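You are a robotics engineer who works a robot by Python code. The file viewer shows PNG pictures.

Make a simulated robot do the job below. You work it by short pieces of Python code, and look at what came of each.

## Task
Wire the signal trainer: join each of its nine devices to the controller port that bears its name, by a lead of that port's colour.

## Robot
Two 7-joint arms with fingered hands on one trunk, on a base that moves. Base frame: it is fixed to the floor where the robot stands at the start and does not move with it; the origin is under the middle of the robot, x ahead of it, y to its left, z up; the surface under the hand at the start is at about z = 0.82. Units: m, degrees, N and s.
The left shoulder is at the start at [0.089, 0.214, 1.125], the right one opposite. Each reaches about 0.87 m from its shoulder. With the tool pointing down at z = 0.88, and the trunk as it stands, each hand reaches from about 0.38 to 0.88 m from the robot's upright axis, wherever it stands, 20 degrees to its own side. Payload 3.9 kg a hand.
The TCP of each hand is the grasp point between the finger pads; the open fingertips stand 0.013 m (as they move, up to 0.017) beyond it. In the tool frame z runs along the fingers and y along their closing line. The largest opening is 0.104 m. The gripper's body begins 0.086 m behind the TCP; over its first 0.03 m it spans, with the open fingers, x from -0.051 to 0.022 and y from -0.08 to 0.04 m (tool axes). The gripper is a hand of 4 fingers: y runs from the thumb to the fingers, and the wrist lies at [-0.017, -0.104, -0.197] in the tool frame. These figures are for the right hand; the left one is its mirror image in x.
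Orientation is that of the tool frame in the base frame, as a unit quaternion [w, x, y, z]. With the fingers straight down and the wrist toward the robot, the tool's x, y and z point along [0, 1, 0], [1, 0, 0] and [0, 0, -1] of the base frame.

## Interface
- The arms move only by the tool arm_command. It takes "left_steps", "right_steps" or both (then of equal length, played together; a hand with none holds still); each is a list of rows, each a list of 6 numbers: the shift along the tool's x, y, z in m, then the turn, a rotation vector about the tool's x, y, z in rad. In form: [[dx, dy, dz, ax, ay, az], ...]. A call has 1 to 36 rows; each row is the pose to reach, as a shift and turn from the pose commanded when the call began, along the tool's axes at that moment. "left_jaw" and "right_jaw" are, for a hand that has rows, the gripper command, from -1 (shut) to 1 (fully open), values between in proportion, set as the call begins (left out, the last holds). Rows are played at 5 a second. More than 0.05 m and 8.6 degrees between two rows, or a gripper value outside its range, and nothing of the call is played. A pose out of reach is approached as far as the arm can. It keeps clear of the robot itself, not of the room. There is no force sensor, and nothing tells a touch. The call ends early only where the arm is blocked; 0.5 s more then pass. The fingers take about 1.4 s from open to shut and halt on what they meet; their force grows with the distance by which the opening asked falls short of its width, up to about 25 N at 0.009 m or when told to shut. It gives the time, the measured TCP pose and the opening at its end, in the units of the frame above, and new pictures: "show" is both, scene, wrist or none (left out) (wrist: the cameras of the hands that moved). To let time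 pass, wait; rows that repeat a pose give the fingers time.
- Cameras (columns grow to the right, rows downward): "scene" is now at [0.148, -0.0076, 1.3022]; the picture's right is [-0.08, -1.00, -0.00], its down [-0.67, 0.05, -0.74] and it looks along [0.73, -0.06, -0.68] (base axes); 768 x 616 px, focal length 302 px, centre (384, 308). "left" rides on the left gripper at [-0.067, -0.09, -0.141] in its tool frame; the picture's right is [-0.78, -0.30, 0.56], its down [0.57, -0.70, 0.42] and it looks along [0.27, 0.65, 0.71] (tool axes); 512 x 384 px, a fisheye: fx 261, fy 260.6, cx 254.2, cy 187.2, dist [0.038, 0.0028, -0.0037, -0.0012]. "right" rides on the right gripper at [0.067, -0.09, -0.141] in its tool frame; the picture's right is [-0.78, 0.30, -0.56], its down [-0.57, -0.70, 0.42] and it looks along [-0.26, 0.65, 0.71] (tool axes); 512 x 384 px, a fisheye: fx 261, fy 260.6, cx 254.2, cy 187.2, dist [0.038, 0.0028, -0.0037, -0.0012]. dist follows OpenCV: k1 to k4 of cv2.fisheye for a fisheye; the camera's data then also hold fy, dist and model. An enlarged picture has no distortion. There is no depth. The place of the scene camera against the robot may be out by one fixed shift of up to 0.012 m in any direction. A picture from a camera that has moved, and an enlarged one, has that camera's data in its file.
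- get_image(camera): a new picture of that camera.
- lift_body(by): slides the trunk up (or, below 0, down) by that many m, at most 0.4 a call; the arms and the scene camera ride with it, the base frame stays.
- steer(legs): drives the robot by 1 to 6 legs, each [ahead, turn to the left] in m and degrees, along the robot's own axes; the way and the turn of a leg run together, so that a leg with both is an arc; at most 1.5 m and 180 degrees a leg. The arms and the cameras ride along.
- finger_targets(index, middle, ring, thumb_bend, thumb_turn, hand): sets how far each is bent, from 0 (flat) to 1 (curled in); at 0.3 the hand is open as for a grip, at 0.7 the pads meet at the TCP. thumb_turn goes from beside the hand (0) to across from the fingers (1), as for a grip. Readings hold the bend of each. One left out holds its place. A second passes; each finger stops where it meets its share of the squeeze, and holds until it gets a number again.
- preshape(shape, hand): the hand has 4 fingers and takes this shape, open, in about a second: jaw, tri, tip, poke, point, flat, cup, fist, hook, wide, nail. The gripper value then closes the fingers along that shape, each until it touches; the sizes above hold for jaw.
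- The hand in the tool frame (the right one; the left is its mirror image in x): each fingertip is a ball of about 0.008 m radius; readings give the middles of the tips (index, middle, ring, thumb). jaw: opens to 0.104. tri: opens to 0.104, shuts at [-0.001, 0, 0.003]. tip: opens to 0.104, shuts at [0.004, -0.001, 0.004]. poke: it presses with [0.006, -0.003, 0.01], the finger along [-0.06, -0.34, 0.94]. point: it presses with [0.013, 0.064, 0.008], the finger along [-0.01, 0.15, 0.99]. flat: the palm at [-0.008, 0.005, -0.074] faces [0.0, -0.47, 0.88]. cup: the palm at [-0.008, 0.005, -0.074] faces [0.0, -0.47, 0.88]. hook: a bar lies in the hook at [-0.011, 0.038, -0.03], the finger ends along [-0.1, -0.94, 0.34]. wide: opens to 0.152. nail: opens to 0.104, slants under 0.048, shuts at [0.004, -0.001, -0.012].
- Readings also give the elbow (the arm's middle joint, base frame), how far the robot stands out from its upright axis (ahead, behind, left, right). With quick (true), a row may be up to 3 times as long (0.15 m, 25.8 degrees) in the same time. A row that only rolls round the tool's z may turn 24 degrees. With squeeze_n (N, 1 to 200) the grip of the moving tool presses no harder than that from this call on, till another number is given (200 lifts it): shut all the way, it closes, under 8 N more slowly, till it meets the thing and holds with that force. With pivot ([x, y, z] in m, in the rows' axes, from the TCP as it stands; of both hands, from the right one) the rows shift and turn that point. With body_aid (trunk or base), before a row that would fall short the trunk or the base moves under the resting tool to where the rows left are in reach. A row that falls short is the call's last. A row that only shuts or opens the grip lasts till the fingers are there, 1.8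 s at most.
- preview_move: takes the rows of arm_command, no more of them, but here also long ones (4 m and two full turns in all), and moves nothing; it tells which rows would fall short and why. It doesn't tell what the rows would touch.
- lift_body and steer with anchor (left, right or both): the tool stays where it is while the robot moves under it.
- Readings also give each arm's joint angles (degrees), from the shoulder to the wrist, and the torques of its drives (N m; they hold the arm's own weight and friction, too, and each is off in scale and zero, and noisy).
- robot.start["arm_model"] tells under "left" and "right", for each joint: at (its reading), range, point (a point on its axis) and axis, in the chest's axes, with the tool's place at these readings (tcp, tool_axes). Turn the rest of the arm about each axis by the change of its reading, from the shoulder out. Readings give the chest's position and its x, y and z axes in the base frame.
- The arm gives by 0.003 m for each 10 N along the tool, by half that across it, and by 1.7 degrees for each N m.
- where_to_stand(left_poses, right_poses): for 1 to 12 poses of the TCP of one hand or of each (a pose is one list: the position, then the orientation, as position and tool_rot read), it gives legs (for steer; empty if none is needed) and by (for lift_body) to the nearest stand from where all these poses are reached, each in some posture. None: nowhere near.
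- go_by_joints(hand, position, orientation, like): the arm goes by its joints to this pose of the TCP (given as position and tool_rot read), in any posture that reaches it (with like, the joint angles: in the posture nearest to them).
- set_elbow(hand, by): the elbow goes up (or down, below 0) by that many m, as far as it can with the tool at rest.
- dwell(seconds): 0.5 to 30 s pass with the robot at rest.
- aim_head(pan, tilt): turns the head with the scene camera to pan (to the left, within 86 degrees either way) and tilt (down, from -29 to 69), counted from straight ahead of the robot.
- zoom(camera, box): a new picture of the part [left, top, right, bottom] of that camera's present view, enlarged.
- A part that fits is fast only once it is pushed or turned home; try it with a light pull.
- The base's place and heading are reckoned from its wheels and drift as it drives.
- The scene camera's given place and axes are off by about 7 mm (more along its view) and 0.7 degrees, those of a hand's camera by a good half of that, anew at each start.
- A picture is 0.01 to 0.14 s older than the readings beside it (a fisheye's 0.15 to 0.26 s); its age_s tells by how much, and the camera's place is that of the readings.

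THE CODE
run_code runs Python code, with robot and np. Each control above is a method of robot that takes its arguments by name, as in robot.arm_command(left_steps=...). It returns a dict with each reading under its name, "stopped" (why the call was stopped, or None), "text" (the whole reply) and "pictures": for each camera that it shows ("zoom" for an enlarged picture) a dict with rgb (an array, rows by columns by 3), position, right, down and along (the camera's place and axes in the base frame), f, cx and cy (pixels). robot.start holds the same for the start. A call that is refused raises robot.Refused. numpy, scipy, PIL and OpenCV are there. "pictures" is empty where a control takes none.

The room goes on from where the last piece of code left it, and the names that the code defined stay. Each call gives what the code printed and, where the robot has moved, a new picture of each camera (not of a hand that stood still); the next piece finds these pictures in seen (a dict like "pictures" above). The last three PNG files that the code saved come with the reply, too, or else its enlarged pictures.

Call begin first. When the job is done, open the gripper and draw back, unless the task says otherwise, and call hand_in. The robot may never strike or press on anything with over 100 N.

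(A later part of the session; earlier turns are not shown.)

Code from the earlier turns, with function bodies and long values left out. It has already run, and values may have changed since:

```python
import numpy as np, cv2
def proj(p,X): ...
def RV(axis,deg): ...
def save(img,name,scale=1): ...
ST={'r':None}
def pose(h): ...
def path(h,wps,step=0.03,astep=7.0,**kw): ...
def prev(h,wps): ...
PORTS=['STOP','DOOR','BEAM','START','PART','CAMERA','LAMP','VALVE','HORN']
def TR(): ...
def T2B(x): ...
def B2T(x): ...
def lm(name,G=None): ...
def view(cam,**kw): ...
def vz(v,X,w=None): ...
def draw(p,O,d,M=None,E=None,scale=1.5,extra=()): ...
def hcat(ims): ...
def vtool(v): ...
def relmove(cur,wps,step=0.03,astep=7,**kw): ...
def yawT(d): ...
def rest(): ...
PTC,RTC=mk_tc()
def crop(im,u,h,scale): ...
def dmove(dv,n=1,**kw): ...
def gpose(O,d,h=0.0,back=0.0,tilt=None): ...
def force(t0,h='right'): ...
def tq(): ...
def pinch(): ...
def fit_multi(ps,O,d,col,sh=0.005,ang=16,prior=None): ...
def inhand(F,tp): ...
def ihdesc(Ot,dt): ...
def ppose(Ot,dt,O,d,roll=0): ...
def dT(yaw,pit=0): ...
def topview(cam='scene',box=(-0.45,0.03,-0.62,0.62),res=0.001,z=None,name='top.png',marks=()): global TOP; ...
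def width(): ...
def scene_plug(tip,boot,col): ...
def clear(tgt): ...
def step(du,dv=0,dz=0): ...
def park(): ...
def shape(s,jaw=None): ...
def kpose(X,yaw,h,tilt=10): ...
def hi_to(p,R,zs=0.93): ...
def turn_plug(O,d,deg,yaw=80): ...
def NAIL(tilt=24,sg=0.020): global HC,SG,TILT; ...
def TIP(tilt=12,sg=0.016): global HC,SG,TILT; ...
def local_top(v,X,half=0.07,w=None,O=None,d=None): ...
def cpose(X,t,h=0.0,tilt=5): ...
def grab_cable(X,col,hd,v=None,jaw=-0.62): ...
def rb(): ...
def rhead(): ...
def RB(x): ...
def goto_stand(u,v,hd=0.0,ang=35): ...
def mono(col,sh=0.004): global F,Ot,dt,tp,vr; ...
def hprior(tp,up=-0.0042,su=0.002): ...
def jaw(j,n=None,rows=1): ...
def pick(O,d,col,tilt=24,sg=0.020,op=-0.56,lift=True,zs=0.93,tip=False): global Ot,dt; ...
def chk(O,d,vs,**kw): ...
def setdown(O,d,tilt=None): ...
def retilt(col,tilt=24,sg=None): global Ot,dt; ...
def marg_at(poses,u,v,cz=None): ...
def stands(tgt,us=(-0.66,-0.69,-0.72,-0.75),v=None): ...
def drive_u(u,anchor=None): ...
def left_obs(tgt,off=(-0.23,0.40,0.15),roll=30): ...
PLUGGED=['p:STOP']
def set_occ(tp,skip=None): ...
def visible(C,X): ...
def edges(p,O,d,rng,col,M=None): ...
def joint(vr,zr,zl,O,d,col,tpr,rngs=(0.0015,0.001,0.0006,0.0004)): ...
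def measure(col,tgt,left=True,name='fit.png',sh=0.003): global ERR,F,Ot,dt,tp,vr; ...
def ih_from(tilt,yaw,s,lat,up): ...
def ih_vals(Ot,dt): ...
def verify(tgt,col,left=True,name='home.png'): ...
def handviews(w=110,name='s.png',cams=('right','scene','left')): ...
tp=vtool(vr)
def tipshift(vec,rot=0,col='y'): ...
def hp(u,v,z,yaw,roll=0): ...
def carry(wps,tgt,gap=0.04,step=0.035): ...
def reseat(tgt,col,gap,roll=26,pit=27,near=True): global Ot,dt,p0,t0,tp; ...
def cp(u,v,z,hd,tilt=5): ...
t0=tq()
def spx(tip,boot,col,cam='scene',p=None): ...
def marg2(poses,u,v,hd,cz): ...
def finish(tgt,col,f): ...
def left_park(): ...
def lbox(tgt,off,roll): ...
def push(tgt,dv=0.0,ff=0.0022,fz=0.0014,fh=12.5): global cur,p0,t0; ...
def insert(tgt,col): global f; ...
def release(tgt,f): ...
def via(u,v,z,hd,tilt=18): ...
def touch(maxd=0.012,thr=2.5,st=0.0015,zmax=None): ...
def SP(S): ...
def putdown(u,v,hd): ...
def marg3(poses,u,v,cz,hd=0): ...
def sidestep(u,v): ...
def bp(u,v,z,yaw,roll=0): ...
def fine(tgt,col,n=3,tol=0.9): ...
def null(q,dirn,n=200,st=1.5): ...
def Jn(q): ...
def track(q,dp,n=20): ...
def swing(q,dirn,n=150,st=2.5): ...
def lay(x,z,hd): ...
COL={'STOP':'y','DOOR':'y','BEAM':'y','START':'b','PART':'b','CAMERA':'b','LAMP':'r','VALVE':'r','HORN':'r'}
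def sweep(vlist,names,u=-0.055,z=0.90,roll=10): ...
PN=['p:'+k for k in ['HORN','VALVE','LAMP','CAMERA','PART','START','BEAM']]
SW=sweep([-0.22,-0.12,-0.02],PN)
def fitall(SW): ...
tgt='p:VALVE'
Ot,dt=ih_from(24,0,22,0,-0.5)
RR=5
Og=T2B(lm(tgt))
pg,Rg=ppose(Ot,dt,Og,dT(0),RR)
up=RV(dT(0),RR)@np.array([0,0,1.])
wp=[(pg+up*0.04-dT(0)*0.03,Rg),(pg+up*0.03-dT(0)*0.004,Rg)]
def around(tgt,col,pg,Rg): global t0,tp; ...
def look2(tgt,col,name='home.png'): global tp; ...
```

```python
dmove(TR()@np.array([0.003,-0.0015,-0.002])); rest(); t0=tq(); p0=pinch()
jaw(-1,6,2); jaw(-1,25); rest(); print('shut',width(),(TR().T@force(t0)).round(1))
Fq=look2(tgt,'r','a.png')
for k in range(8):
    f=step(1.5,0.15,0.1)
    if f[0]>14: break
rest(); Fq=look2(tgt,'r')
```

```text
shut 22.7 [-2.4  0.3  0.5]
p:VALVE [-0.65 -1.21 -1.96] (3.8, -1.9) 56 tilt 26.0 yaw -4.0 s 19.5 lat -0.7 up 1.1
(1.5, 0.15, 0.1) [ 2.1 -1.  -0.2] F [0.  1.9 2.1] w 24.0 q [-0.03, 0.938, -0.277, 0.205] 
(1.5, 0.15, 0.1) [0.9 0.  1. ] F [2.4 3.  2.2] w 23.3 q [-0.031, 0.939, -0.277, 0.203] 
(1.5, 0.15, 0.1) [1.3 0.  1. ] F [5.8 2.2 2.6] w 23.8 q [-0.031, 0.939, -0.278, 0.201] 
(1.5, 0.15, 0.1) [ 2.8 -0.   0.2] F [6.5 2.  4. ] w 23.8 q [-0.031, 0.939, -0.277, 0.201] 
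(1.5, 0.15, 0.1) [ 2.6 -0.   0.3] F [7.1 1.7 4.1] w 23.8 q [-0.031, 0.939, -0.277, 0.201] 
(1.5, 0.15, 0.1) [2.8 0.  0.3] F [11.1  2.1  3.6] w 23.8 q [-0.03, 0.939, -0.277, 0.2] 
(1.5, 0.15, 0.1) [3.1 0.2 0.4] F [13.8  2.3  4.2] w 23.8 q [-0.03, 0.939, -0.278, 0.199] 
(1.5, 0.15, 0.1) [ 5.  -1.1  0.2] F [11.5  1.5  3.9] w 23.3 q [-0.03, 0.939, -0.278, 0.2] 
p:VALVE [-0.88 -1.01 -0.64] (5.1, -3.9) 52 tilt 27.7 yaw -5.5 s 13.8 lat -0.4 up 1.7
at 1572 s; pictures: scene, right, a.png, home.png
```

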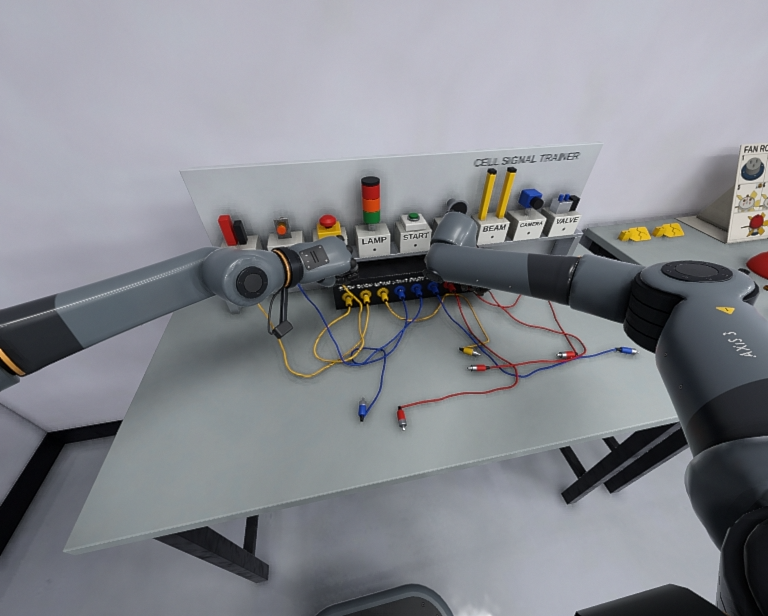

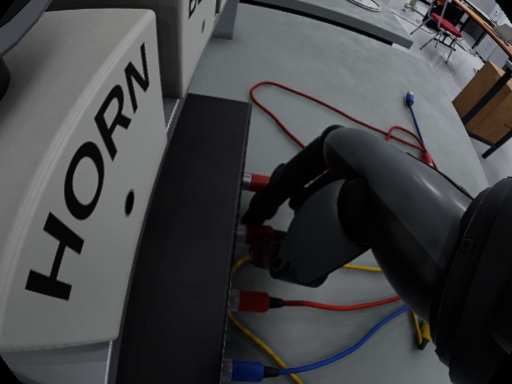

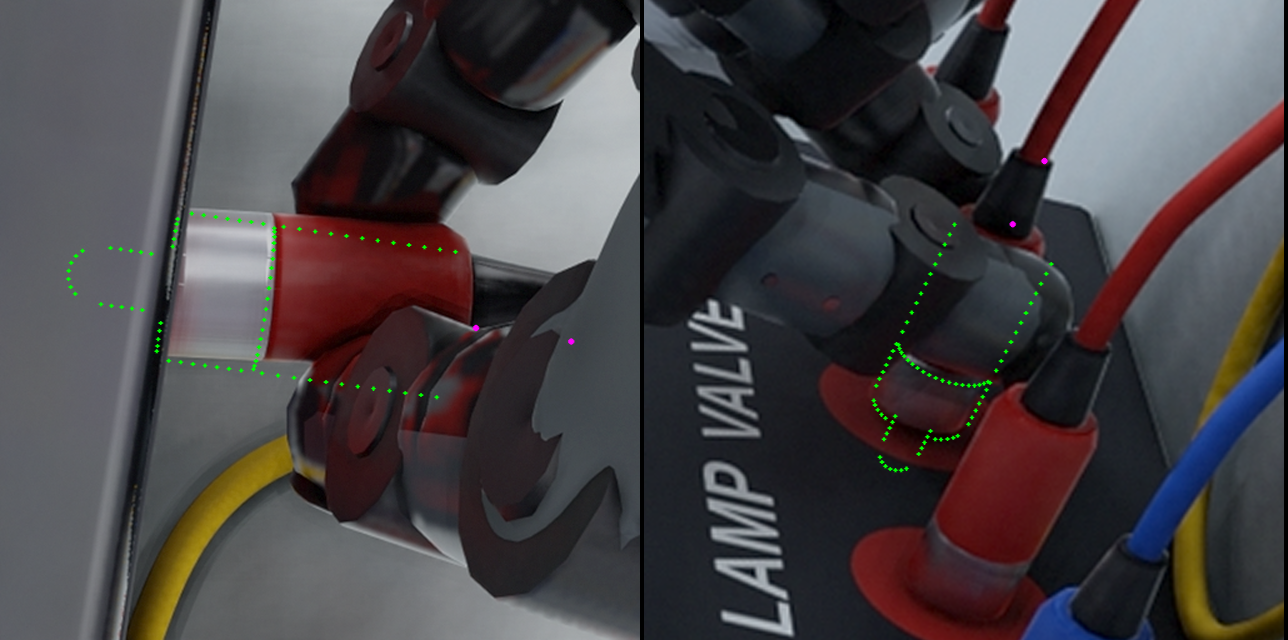

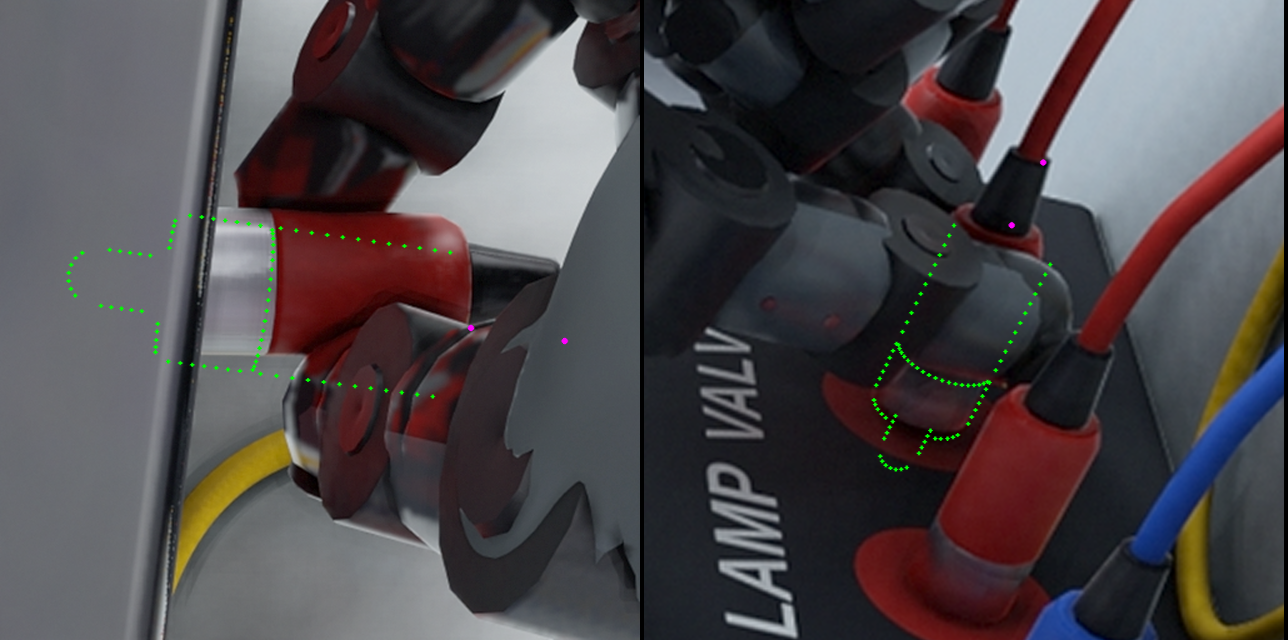

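```python
f=step(-3,1.5,-0.5); f=step(-3,0.5,-0.5)
jaw(-0.6); rest(); dmove(-dT(0)*0.004); rest(); Fq=look2(tgt,'r')
```

```text
(-3, 1.5, -0.5) [ 6.5 -0.5  0.2] F [5.2 3.5 3.1] w 23.5 q [-0.029, 0.939, -0.278, 0.202] 
(-3, 0.5, -0.5) [4.7 0.9 0.3] F [0.1 4.2 3. ] w 23.1 q [-0.028, 0.938, -0.278, 0.204] 
p:VALVE [-0.87 -1.19 -2.  ] (-0.7, -6.1) 61 tilt 29.8 yaw 1.0 s 16.7 lat 2.1 up 2.1
at 1577 s; pictures: scene, right, home.png
```

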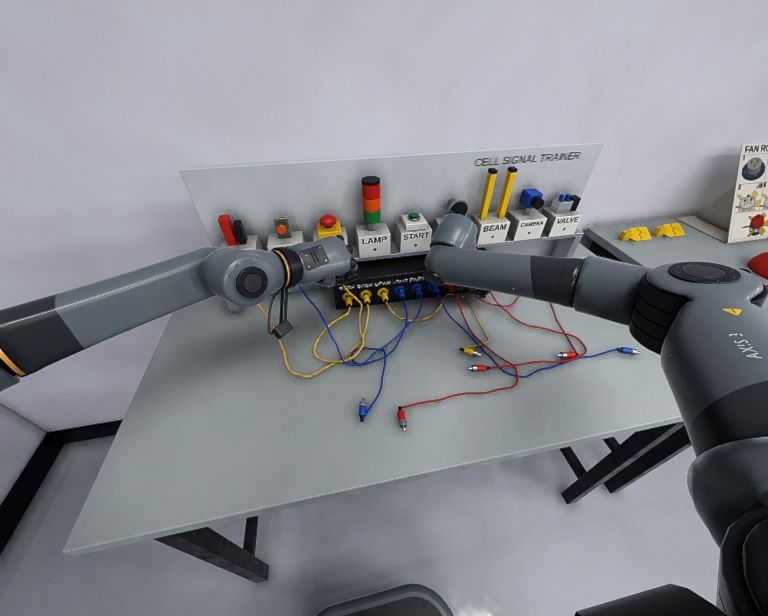

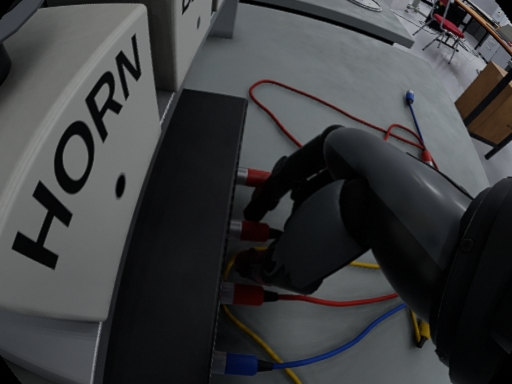

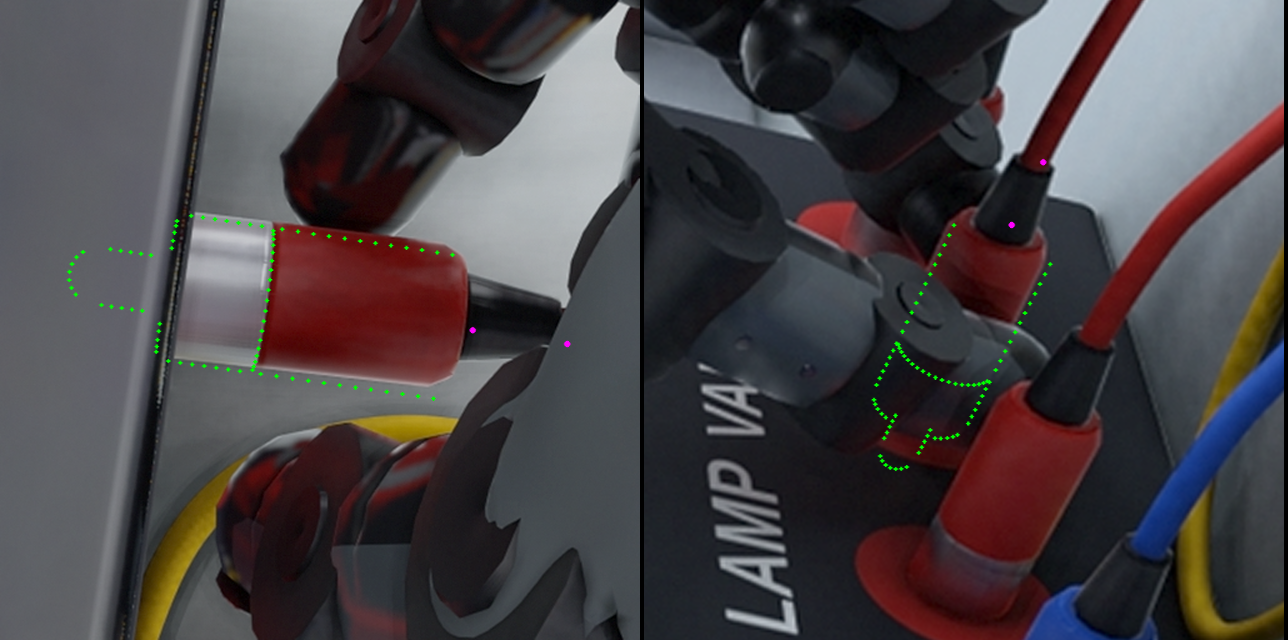

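```python
dmove(TR()@np.array([-0.002,-0.0018,0])); dmove(up*0.025-dT(0)*0.01,3); dmove(up*0.015-dT(0)*0.035,3); rest()
def look3(names):
    vr=view('right',maxz=6); vl=view('left'); ims=[]
    for n in names:
        O=T2B(lm(n)); c=O-dT(0)*0.015; zr=vz(vr,c); zl=vz(vl,c)
        Fq=fit_multi([zr,zl],O,dT(0),COL[n[2:]],sh=0.003,ang=8)
        print(n,((B2T(Fq['O'])-lm(n))*1000).round(2),yawT(Fq['d']),Fq['inl'])
        ims.append(draw(zr,O,dT(0),scale=1,extra=[O-dT(0)*0.03,O-dT(0)*0.0395]))
    save(hcat(ims),'home.png')
look3(['p:HORN','p:VALVE','p:LAMP'])
```

```text
p:HORN [0.18 0.12 0.03] (0.4, 0.6) 111
p:VALVE [-0.48 -0.13 -0.08] (1.2, -1.2) 118
p:LAMP [-0.09 -0.04 -0.4 ] (2.0, 1.0) 121
at 1580 s; pictures: scene, right, home.png
```

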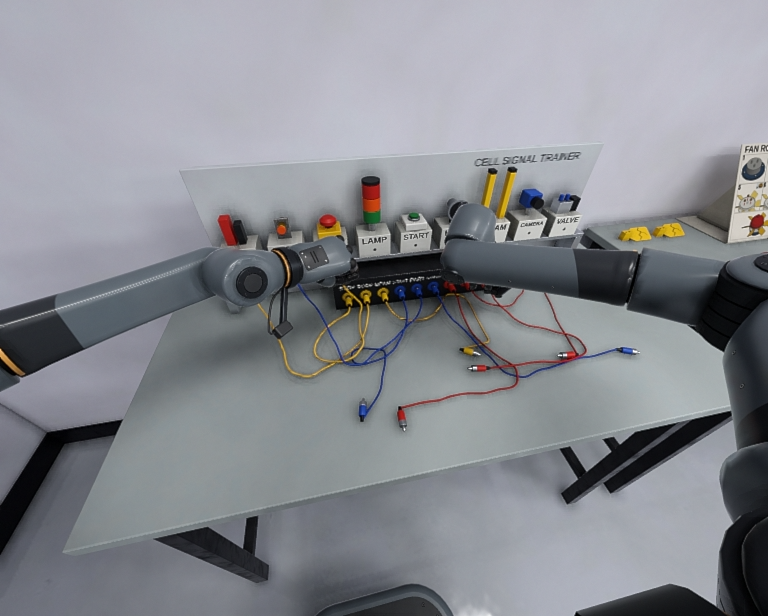

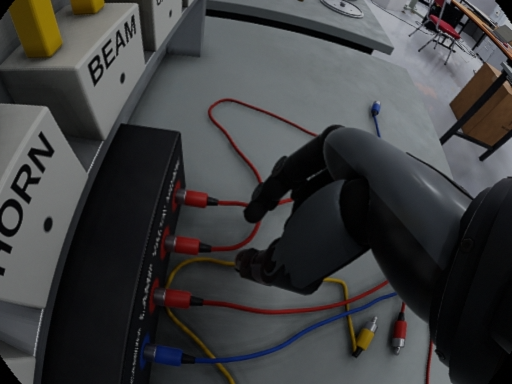

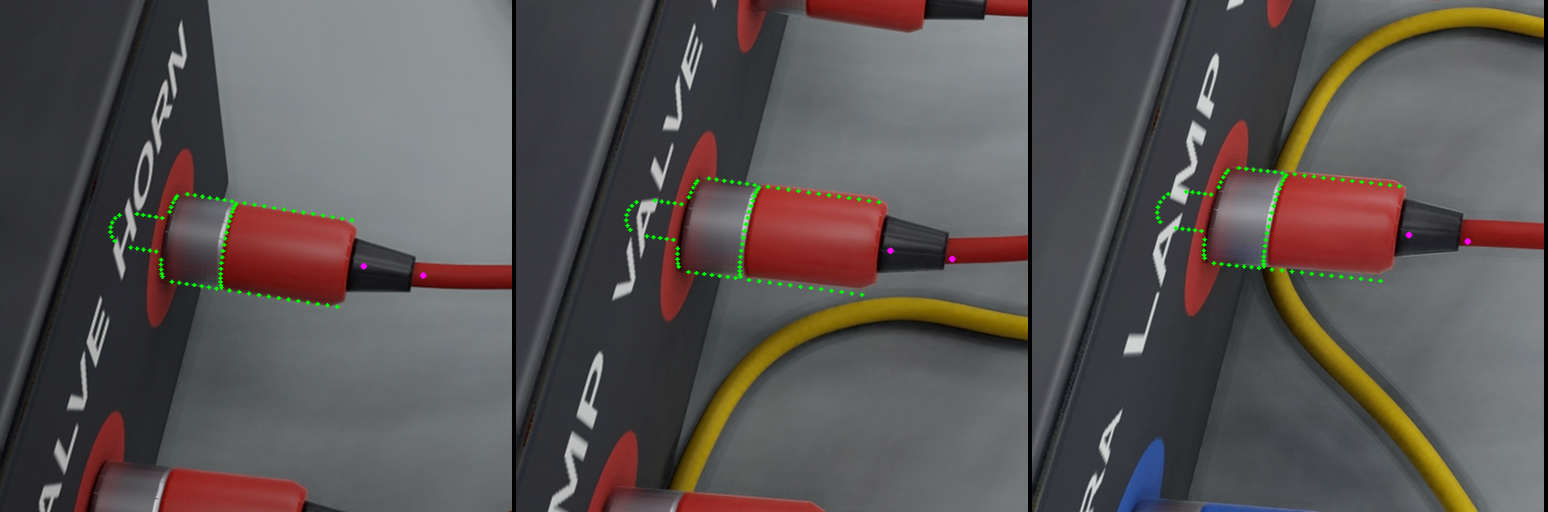

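```python
def boot_go(tgt,col,roll=5,s=39,yaw=-3):
    global Ot,dt,up,tp,t0,p0
    TIP(24,0.021); Ot,dt=ih_from(24,yaw,s,0,-0.5)
    pg,Rg=ppose(Ot,dt,T2B(lm(tgt)),dT(0),roll); up=RV(dT(0),roll)@np.array([0,0,1.])
    path('right',[(pg+up*0.028-dT(0)*0.004,Rg)],step=0.02,astep=6); jaw(-0.66); rest()
    vr=view('right',maxz=5); tp=vtool(vr); t0=tq()
    relmove(tp,[(pg+up*0.018,Rg),(pg,Rg)],step=0.007); rest(); print('around',(TR().T@force(t0)).round(1))
    return look2(tgt,col)
Fq=boot_go('p:VALVE','r')
```

```text
around [ 0.5  0.1 -0.3]
p:VALVE [-0.26 -0.06 -0.09] (1.0, -2.2) 94 tilt 26.5 yaw -3.7 s 38.1 lat -1.5 up 2.6
at 1584 s; pictures: scene, right, home.png
```

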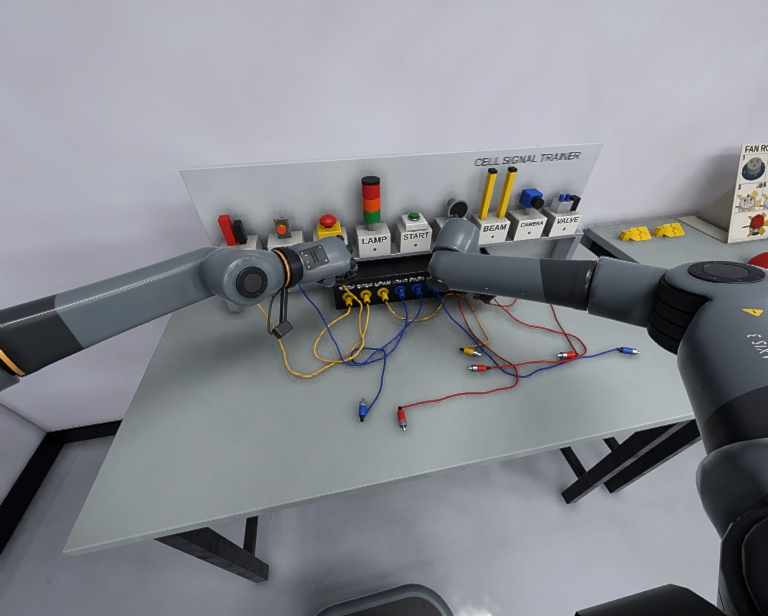

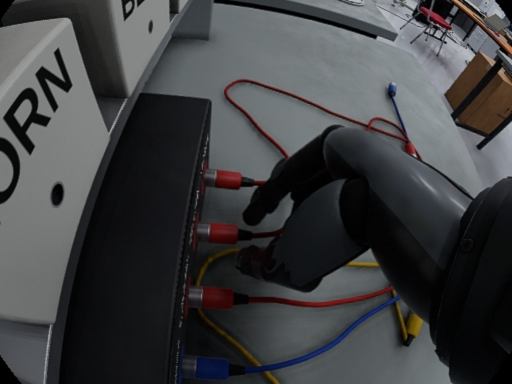

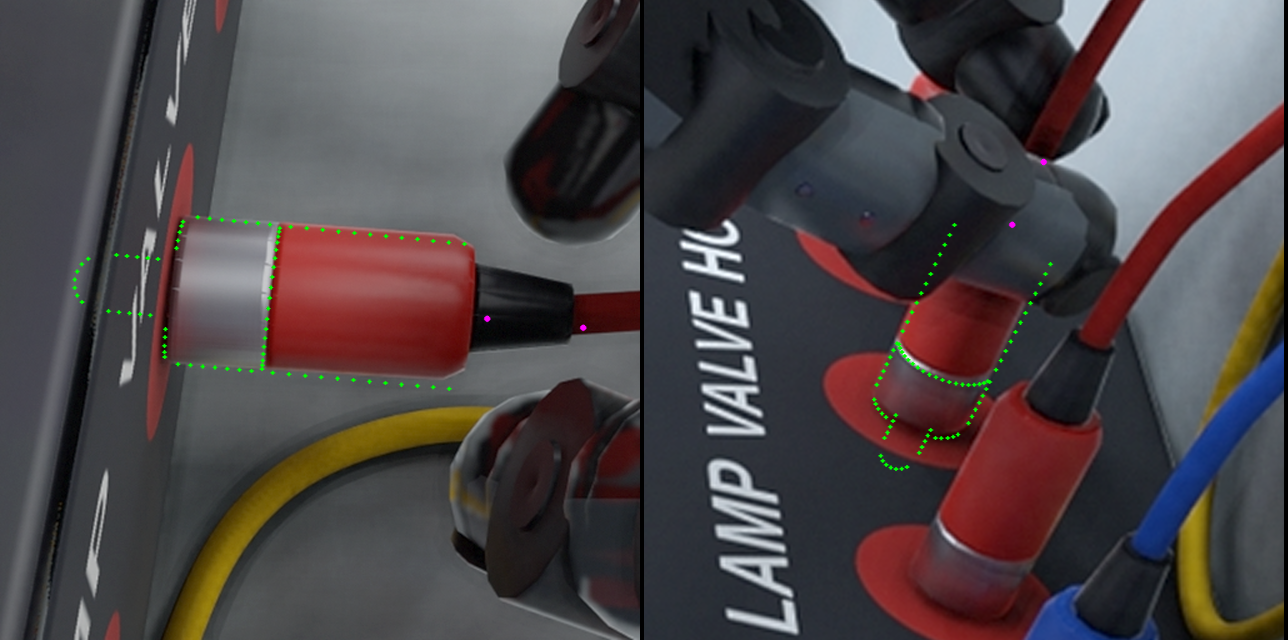

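```python
dmove(TR()@np.array([0.0,0.0014,0.0005])); rest(); t0=tq(); p0=pinch()
jaw(-1,7,3); rest(); print('shut',width(),(TR().T@force(t0)).round(1))
Fq=look2(tgt,'r','a.png')
for k in range(9):
    f=step(1.5,0.0,0.0)
    if f[0]>12: break
rest(); Fq=look2(tgt,'r')
```

```text
shut 18.5 [0.2 1.  0.5]
p:VALVE [-0.86 -0.07 -0.04] (-0.2, 0.1) 118 tilt 24.1 yaw -2.8 s 37.9 lat -0.8 up -0.5
(1.5, 0.0, 0.0) [ 0.   0.6 -0.7] F [1.1 1.5 1.6] w 18.5 q [-0.021, 0.932, -0.296, 0.207] 
(1.5, 0.0, 0.0) [ 0.3 -0.4  0.4] F [4.5 0.7 0.5] w 18.6 q [-0.021, 0.932, -0.297, 0.207] 
(1.5, 0.0, 0.0) [ 1.6  0.1 -1.1] F [6.5 1.3 0.8] w 18.6 q [-0.02, 0.933, -0.296, 0.206] 
(1.5, 0.0, 0.0) [ 3.8 -0.3 -0.6] F [4.9 1.6 2.8] w 18.0 q [-0.02, 0.933, -0.296, 0.205] 
(1.5, 0.0, 0.0) [ 3.7 -0.2 -1. ] F [7.6 1.5 1.8] w 18.0 q [-0.02, 0.933, -0.296, 0.205] 
(1.5, 0.0, 0.0) [ 4.  -0.4 -0.8] F [8.2 0.9 2. ] w 18.0 q [-0.02, 0.933, -0.296, 0.205] 
(1.5, 0.0, 0.0) [ 3.6  0.7 -1.6] F [12.1  0.5  1.1] w 17.8 q [-0.02, 0.932, -0.297, 0.205] 
p:VALVE [ 0.18 -0.24  0.05] (0.8, 0.5) 107 tilt 23.5 yaw -4.1 s 33.8 lat -1.1 up 0.5
at 1592 s; pictures: scene, right, a.png, home.png
```

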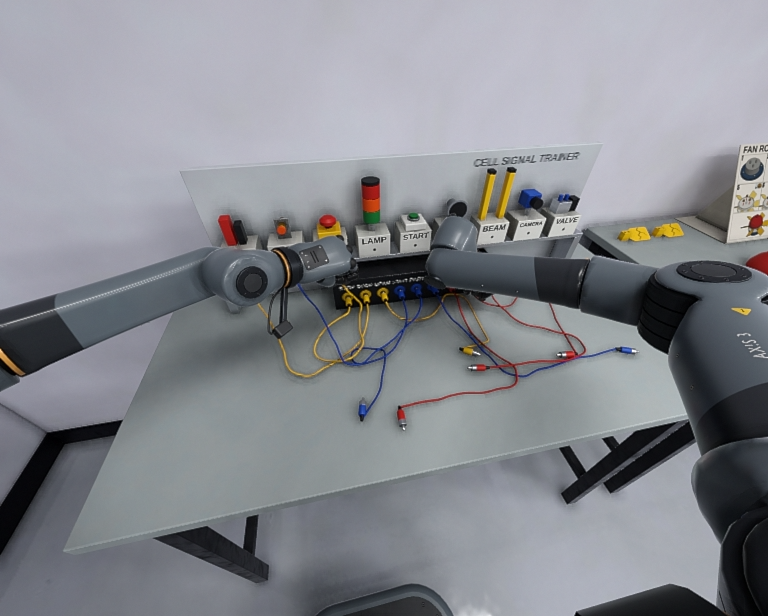

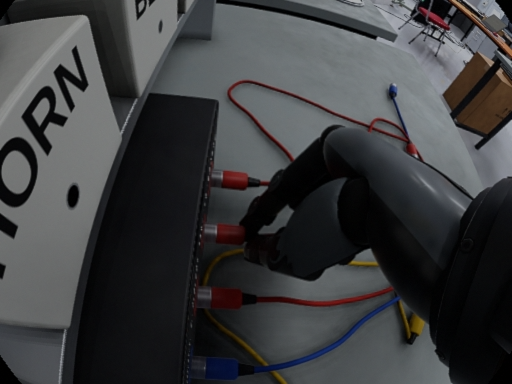

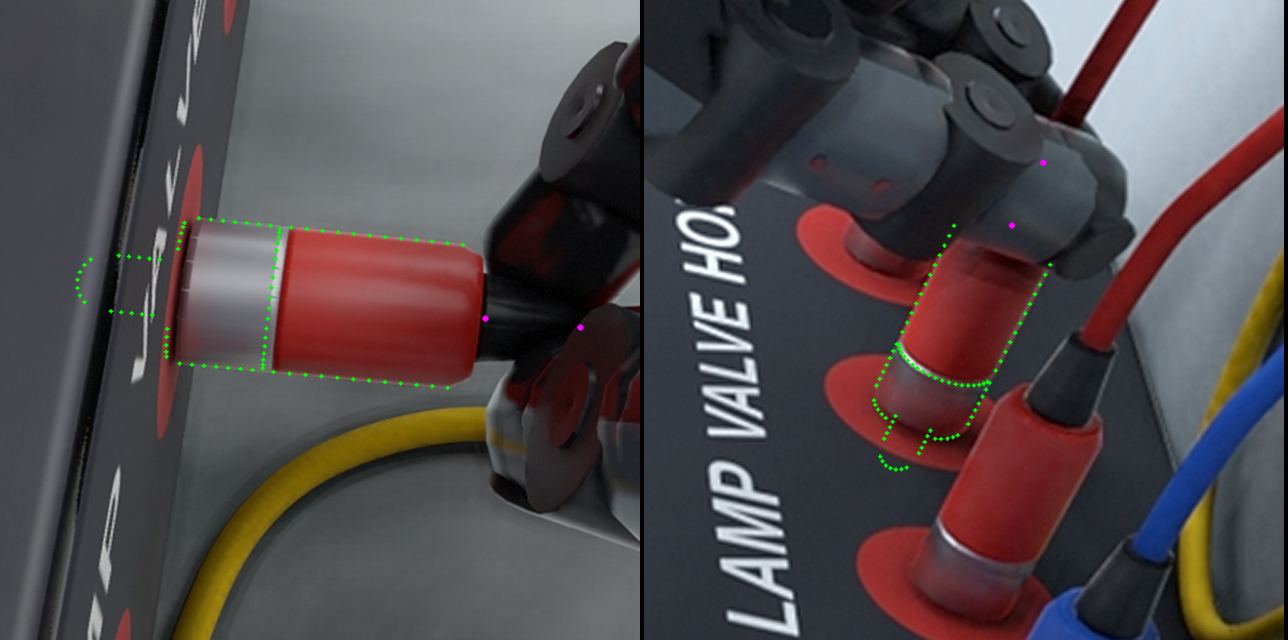

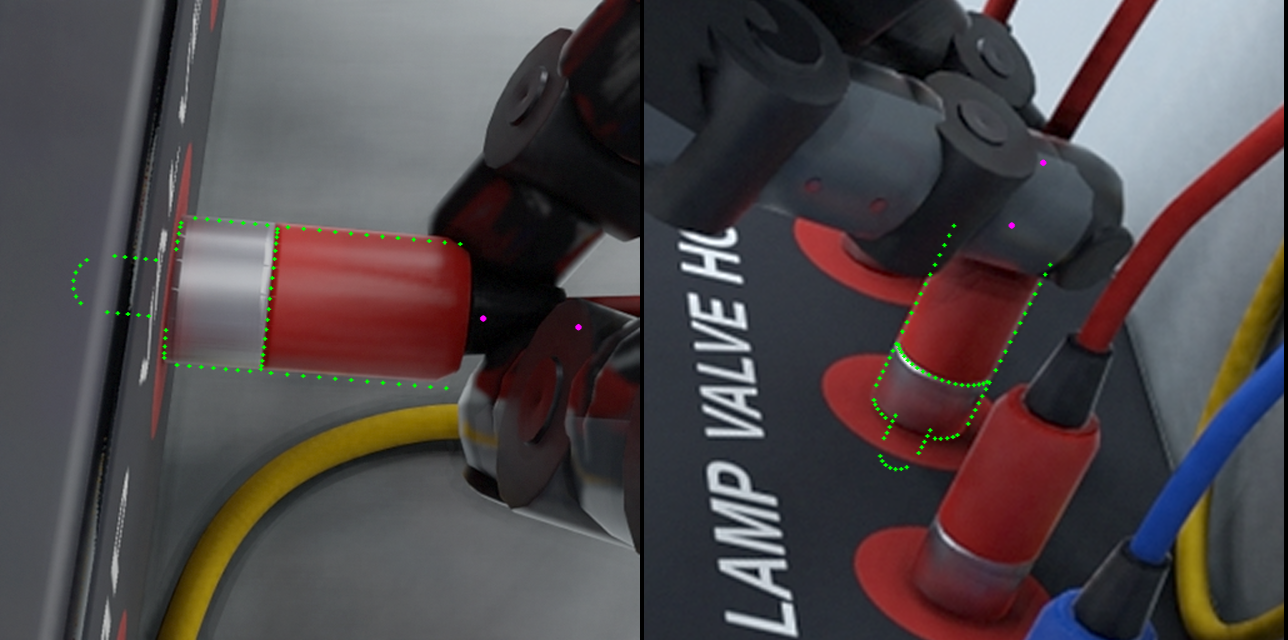

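```python
def boot_rel():
    f=step(-3,0.3,0); jaw(-0.64); dmove(-dT(0)*0.008); dmove(up*0.025-dT(0)*0.004,3); dmove(up*0.015-dT(0)*0.02,3); rest()
boot_rel(); look3(['p:HORN','p:VALVE','p:LAMP'])
```

```text
(-3, 0.3, 0) [ 5.   0.2 -0.9] F [4.9 1.8 1.4] w 17.6 q [-0.02, 0.932, -0.297, 0.206] 
p:HORN [-0.07  0.29  0.19] (0.2, 0.1) 120
p:VALVE [-0.07  0.13  0.28] (-0.3, -0.1) 118
p:LAMP [-0.3   0.05  0.08] (1.9, 0.9) 117
at 1597 s; pictures: scene, right, home.png
```

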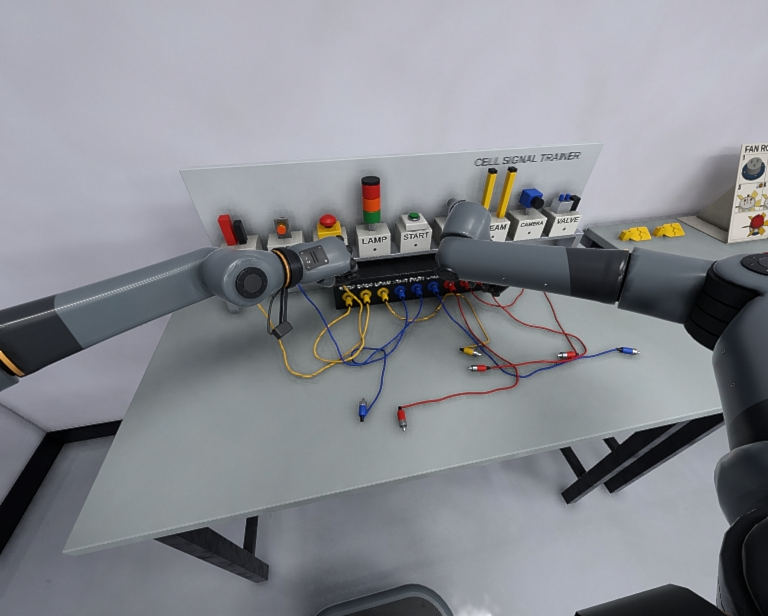

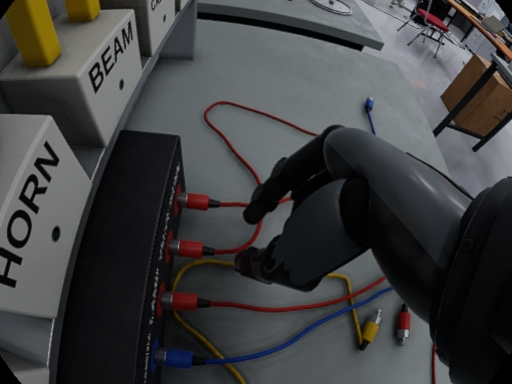

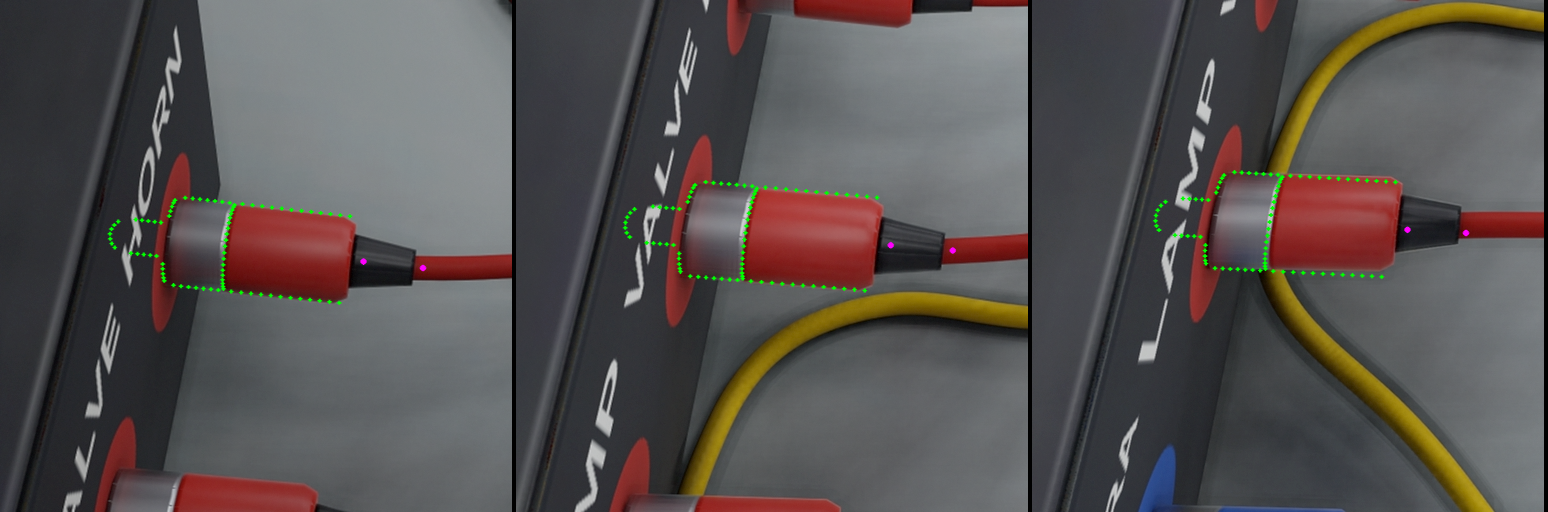

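```python
def press(tgt,col,roll=5,fmax=11.5):
    global t0,p0
    Fq=boot_go(tgt,col,roll)
    if Fq['inl']<60: print('poor fit'); return False
    # target: ideal (straight) axis point at s=38 should sit at lat -0.8, up +1.5 in the hand
    Oi=T2B(lm(tgt)+[(B2T(Fq['O'])-lm(tgt))[0],0,0]); want,_=ih_from(24,-3,38.5,-0.8,1.2)
    X=Oi-dT(0)*0.0385; Xh=tp[0]+tp[1]@(want-dt*0.0385); c=X-Xh; print('corr',(TR().T@c*1000).round(1))
    if np.linalg.norm(c)>0.007: return False
    dmove(c); rest(); t0=tq(); p0=pinch(); jaw(-1,7,3); rest(); print('shut',width(),(TR().T@force(t0)).round(1)); log=[]
    for k in range(9):
        dmove(dT(0)*0.0015); f=TR().T@force(t0); log.append(str(f.round(1)))
        if f[0]>fmax: break
    print(' '.join(log)); rest(); look2(tgt,col,'a.png'); boot_rel(); return True
press('p:LAMP','r'); look3(['p:VALVE','p:LAMP','p:CAMERA'])
```

```text
around [-0.7  0.1  0.4]
p:LAMP [-1.44 -0.2   0.16] (2.4, 1.9) 84 tilt 22.3 yaw -5.8 s 38.5 lat 2.9 up -0.7
corr [ 0.1 -1.8 -1.1]
shut 18.6 [ 0.2  0.3 -0.4]
[ 2.3  0.4 -0.4] [2.5 0.9 0. ] [ 7.  -0.3 -0.7] [ 8.4 -0.4 -0.8] [ 9.9 -0.1 -0.7] [11.3  0.2 -0.5] [12.   0.4  0.3]
p:LAMP [-0.3  -0.7   0.36] (3.6, 1.9) 112 tilt 22.0 yaw -6.9 s 34.0 lat 0.3 up 0.3
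(-3, 0.3, 0) [ 4.8  0.7 -0.3] F [5.8 0.5 0.7] w 19.0 q [-0.024, 0.932, -0.297, 0.204] 
p:VALVE [0.04 0.39 0.03] (-0.3, -0.6) 105
p:LAMP [-0.09 -0.01 -0.04] (2.3, -0.8) 125
p:CAMERA [ 0.25  0.09 -0.23] (-0.0, -0.4) 123
at 1612 s; pictures: scene, right, a.png, home.png
```

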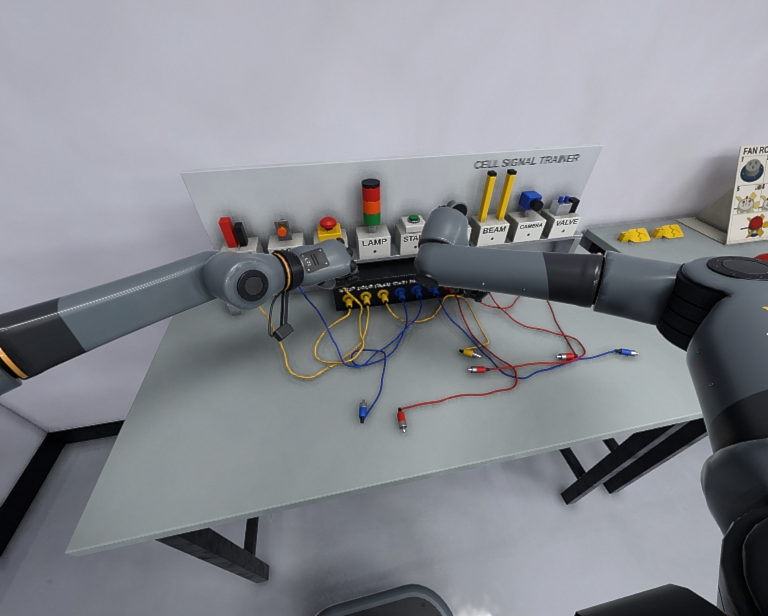

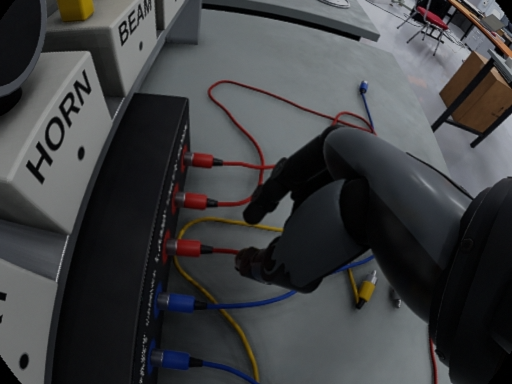

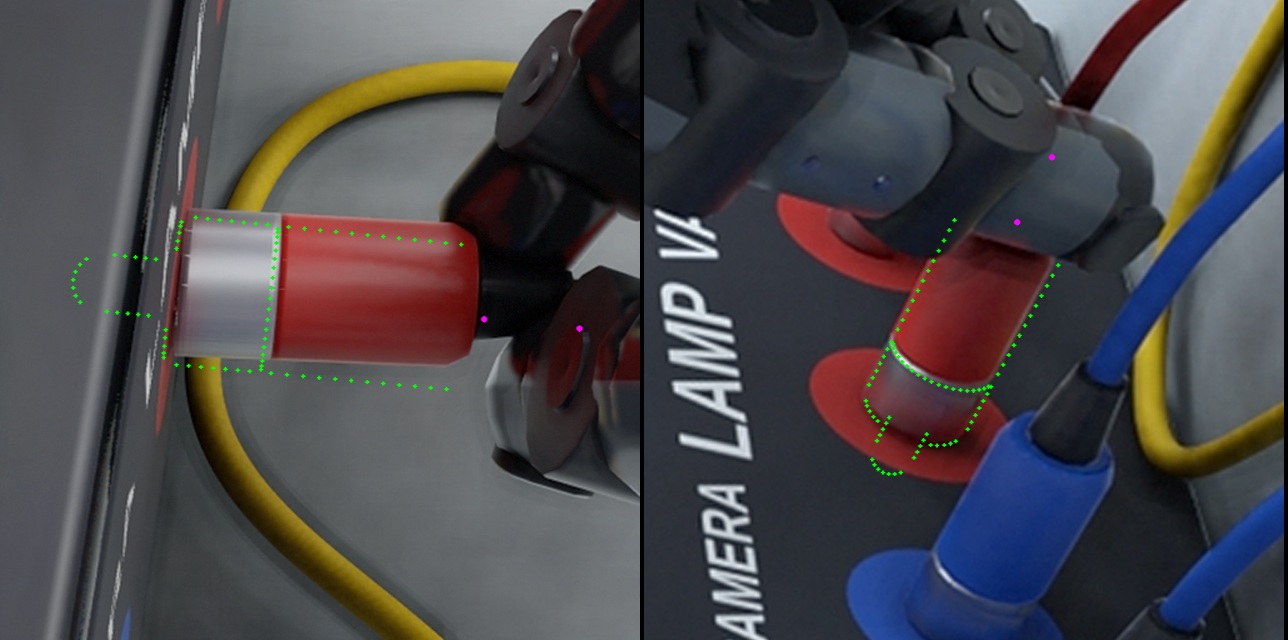

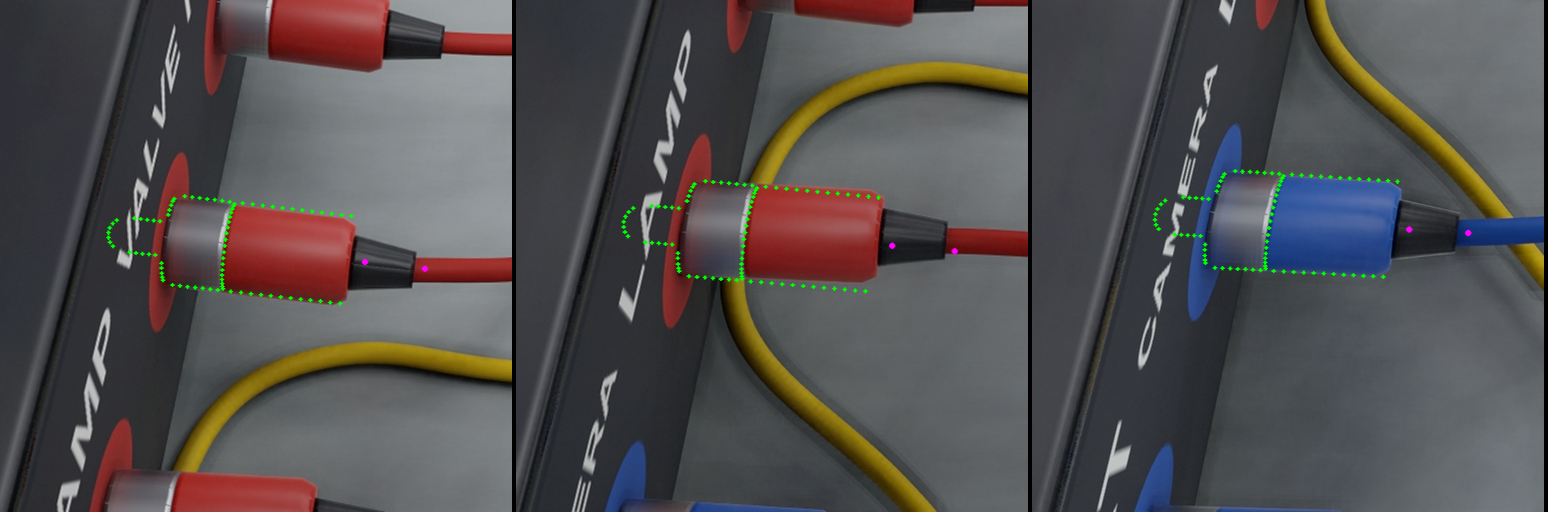

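```python
left_park()
def lookR(names,cam='right',name='home.png',show=3):
    vr=view(cam,maxz=6); ims=[]
    for n in names:
        O=T2B(lm(n)); c=O-dT(0)*0.015; zr=vz(vr,c); zc=O[2]
        Fq=fit_multi([zr],O,dT(0),COL[n[2:]],sh=0.003,ang=8,prior=lambda O,d:[(O[2]-zc)/0.00005,d[2]/0.02])
        print(n,((B2T(Fq['O'])-lm(n))*1000).round(2),yawT(Fq['d']),Fq['inl'])
        ims.append(draw(zr,O,dT(0),scale=1,extra=[O-dT(0)*0.03,O-dT(0)*0.0395]))
    save(hcat(ims[-show:]),name)
NAIL(24,0.02); Ot,dt=ih_from(24,-2,21,-2.0,-3.8)
path('right',[hp(-0.07,0.03,0.92,0,10)],step=0.03,astep=6); rest()
lookR(['p:CAMERA','p:PART','p:START','p:BEAM','p:DOOR','p:STOP'])
```

```text
path off: 0.0060 m 0.1 deg
time: 1616.2
left_position: [0.7464, 0.4345, 1.1145]
left_tool_rot: [0.233, 0.889, 0.142, 0.368]
left_width: 0.0
left_shape: fist
left_bend: [1.0, 1.0, 1.0, 0.85, 0.84]
left_fingertips: [[-0.0082, -0.005, -0.0565], [0.0104, -0.0072, -0.0559], [0.0297, -0.0092, -0.0612], [-0.0211, 0.0163, -0.0178]]
left_joint angles: [-36.5, 59.7, 46.6, 114.6, -46.3, 50.1, 85.4]
left_joint torques: [2.94, 8.23, 9.7
p:CAMERA [0.16 0.61 0.  ] (1.1, 1.1) 65
p:PART [-0.7   0.54  0.  ] (-1.4, -3.1) 55
p:START [0.29 0.66 0.  ] (0.8, 5.9) 55
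p:BEAM [-0.49  0.37  0.  ] (1.7, 1.9) 63
p:DOOR [-0.31  0.65 -0.  ] (-2.2, 3.6) 58
p:STOP [ 2.26 -2.37  0.  ] (-5.4, -0.0) 1
at 1618 s; pictures: scene, right, left, home.png
```

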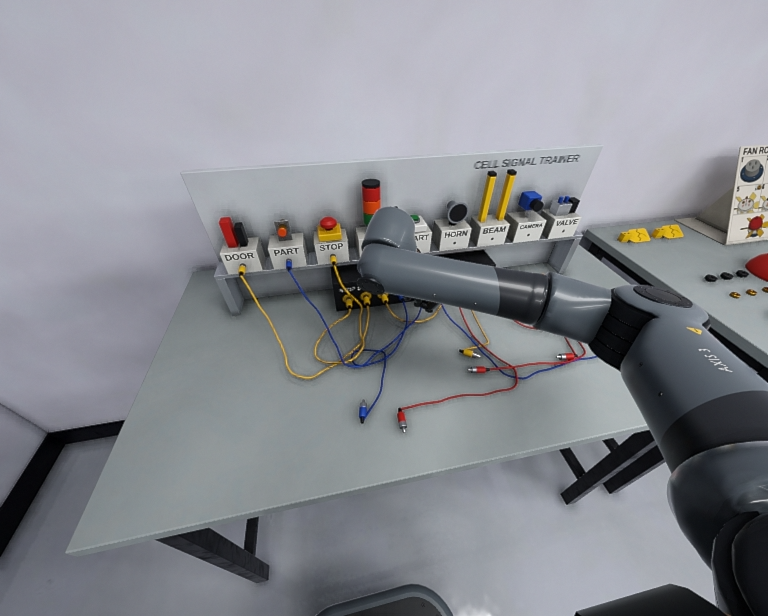

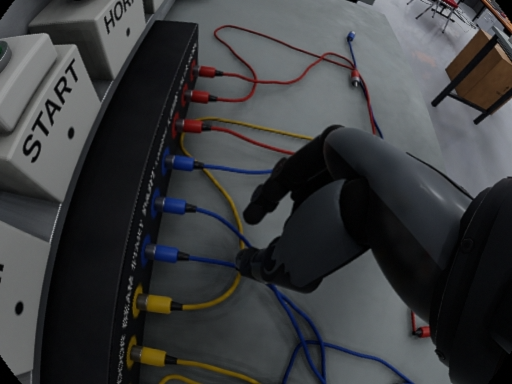

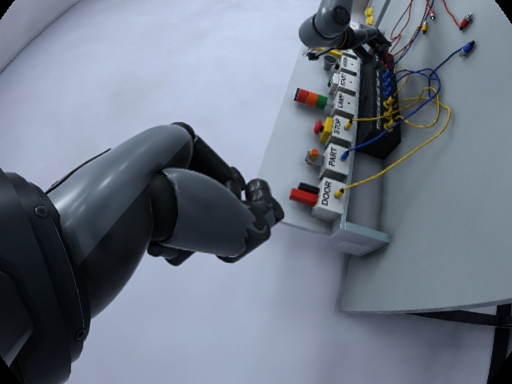

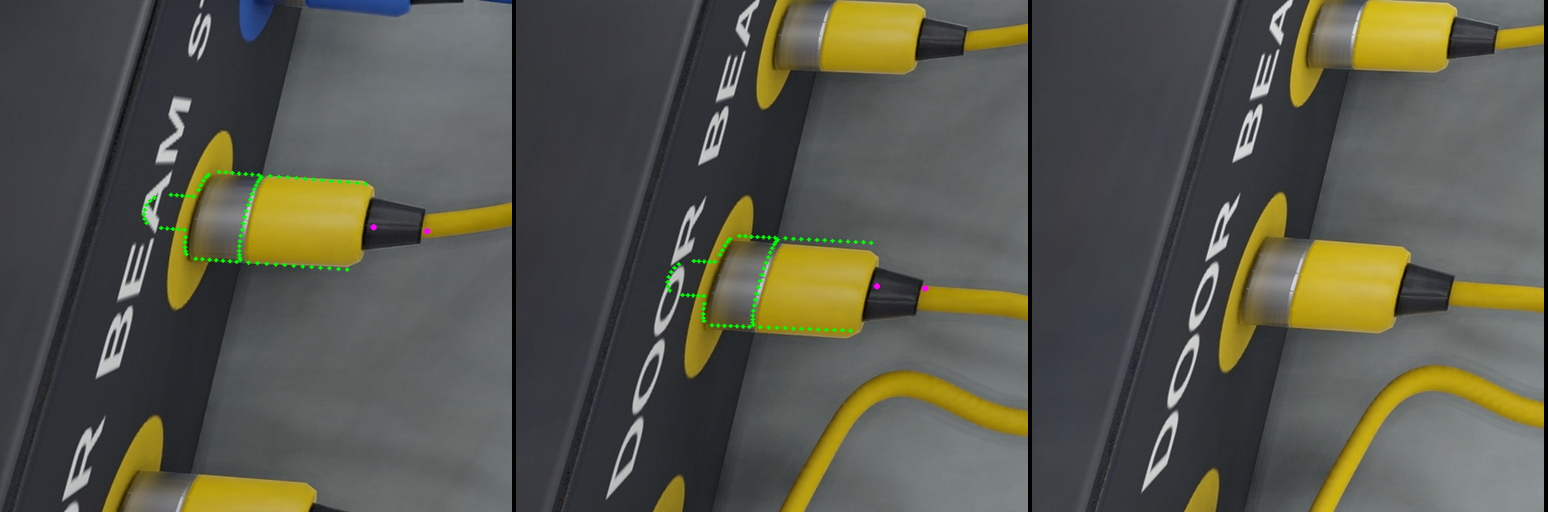

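```python
park(); topview(box=(-0.42,0.02,-0.55,0.45),res=0.0008)
out=scene_plug((620,324),(680,332),'r'); O,d=out[0],out[1]
oy=scene_plug((673,288),(624,255),'y')
TIP(12,0.016); print(prev('right',[gpose(O,d,0.1),gpose(O,d,0.0)])[:100])
save(draw(out[2],O,d,scale=1),'s.png')
```

```text
scene plug [-0.241  -0.0533  0.8259] (79.7, 0.2) 72 84 91
scene plug [-0.207  -0.0793  0.8259] (-119.4, -3.9) 64 84 91
every row is in reach
right fingertips at the last pose, as now bent (base frame): [[0.606, -0.249,
at 1621 s; pictures: scene, right, top.png, s.png
```

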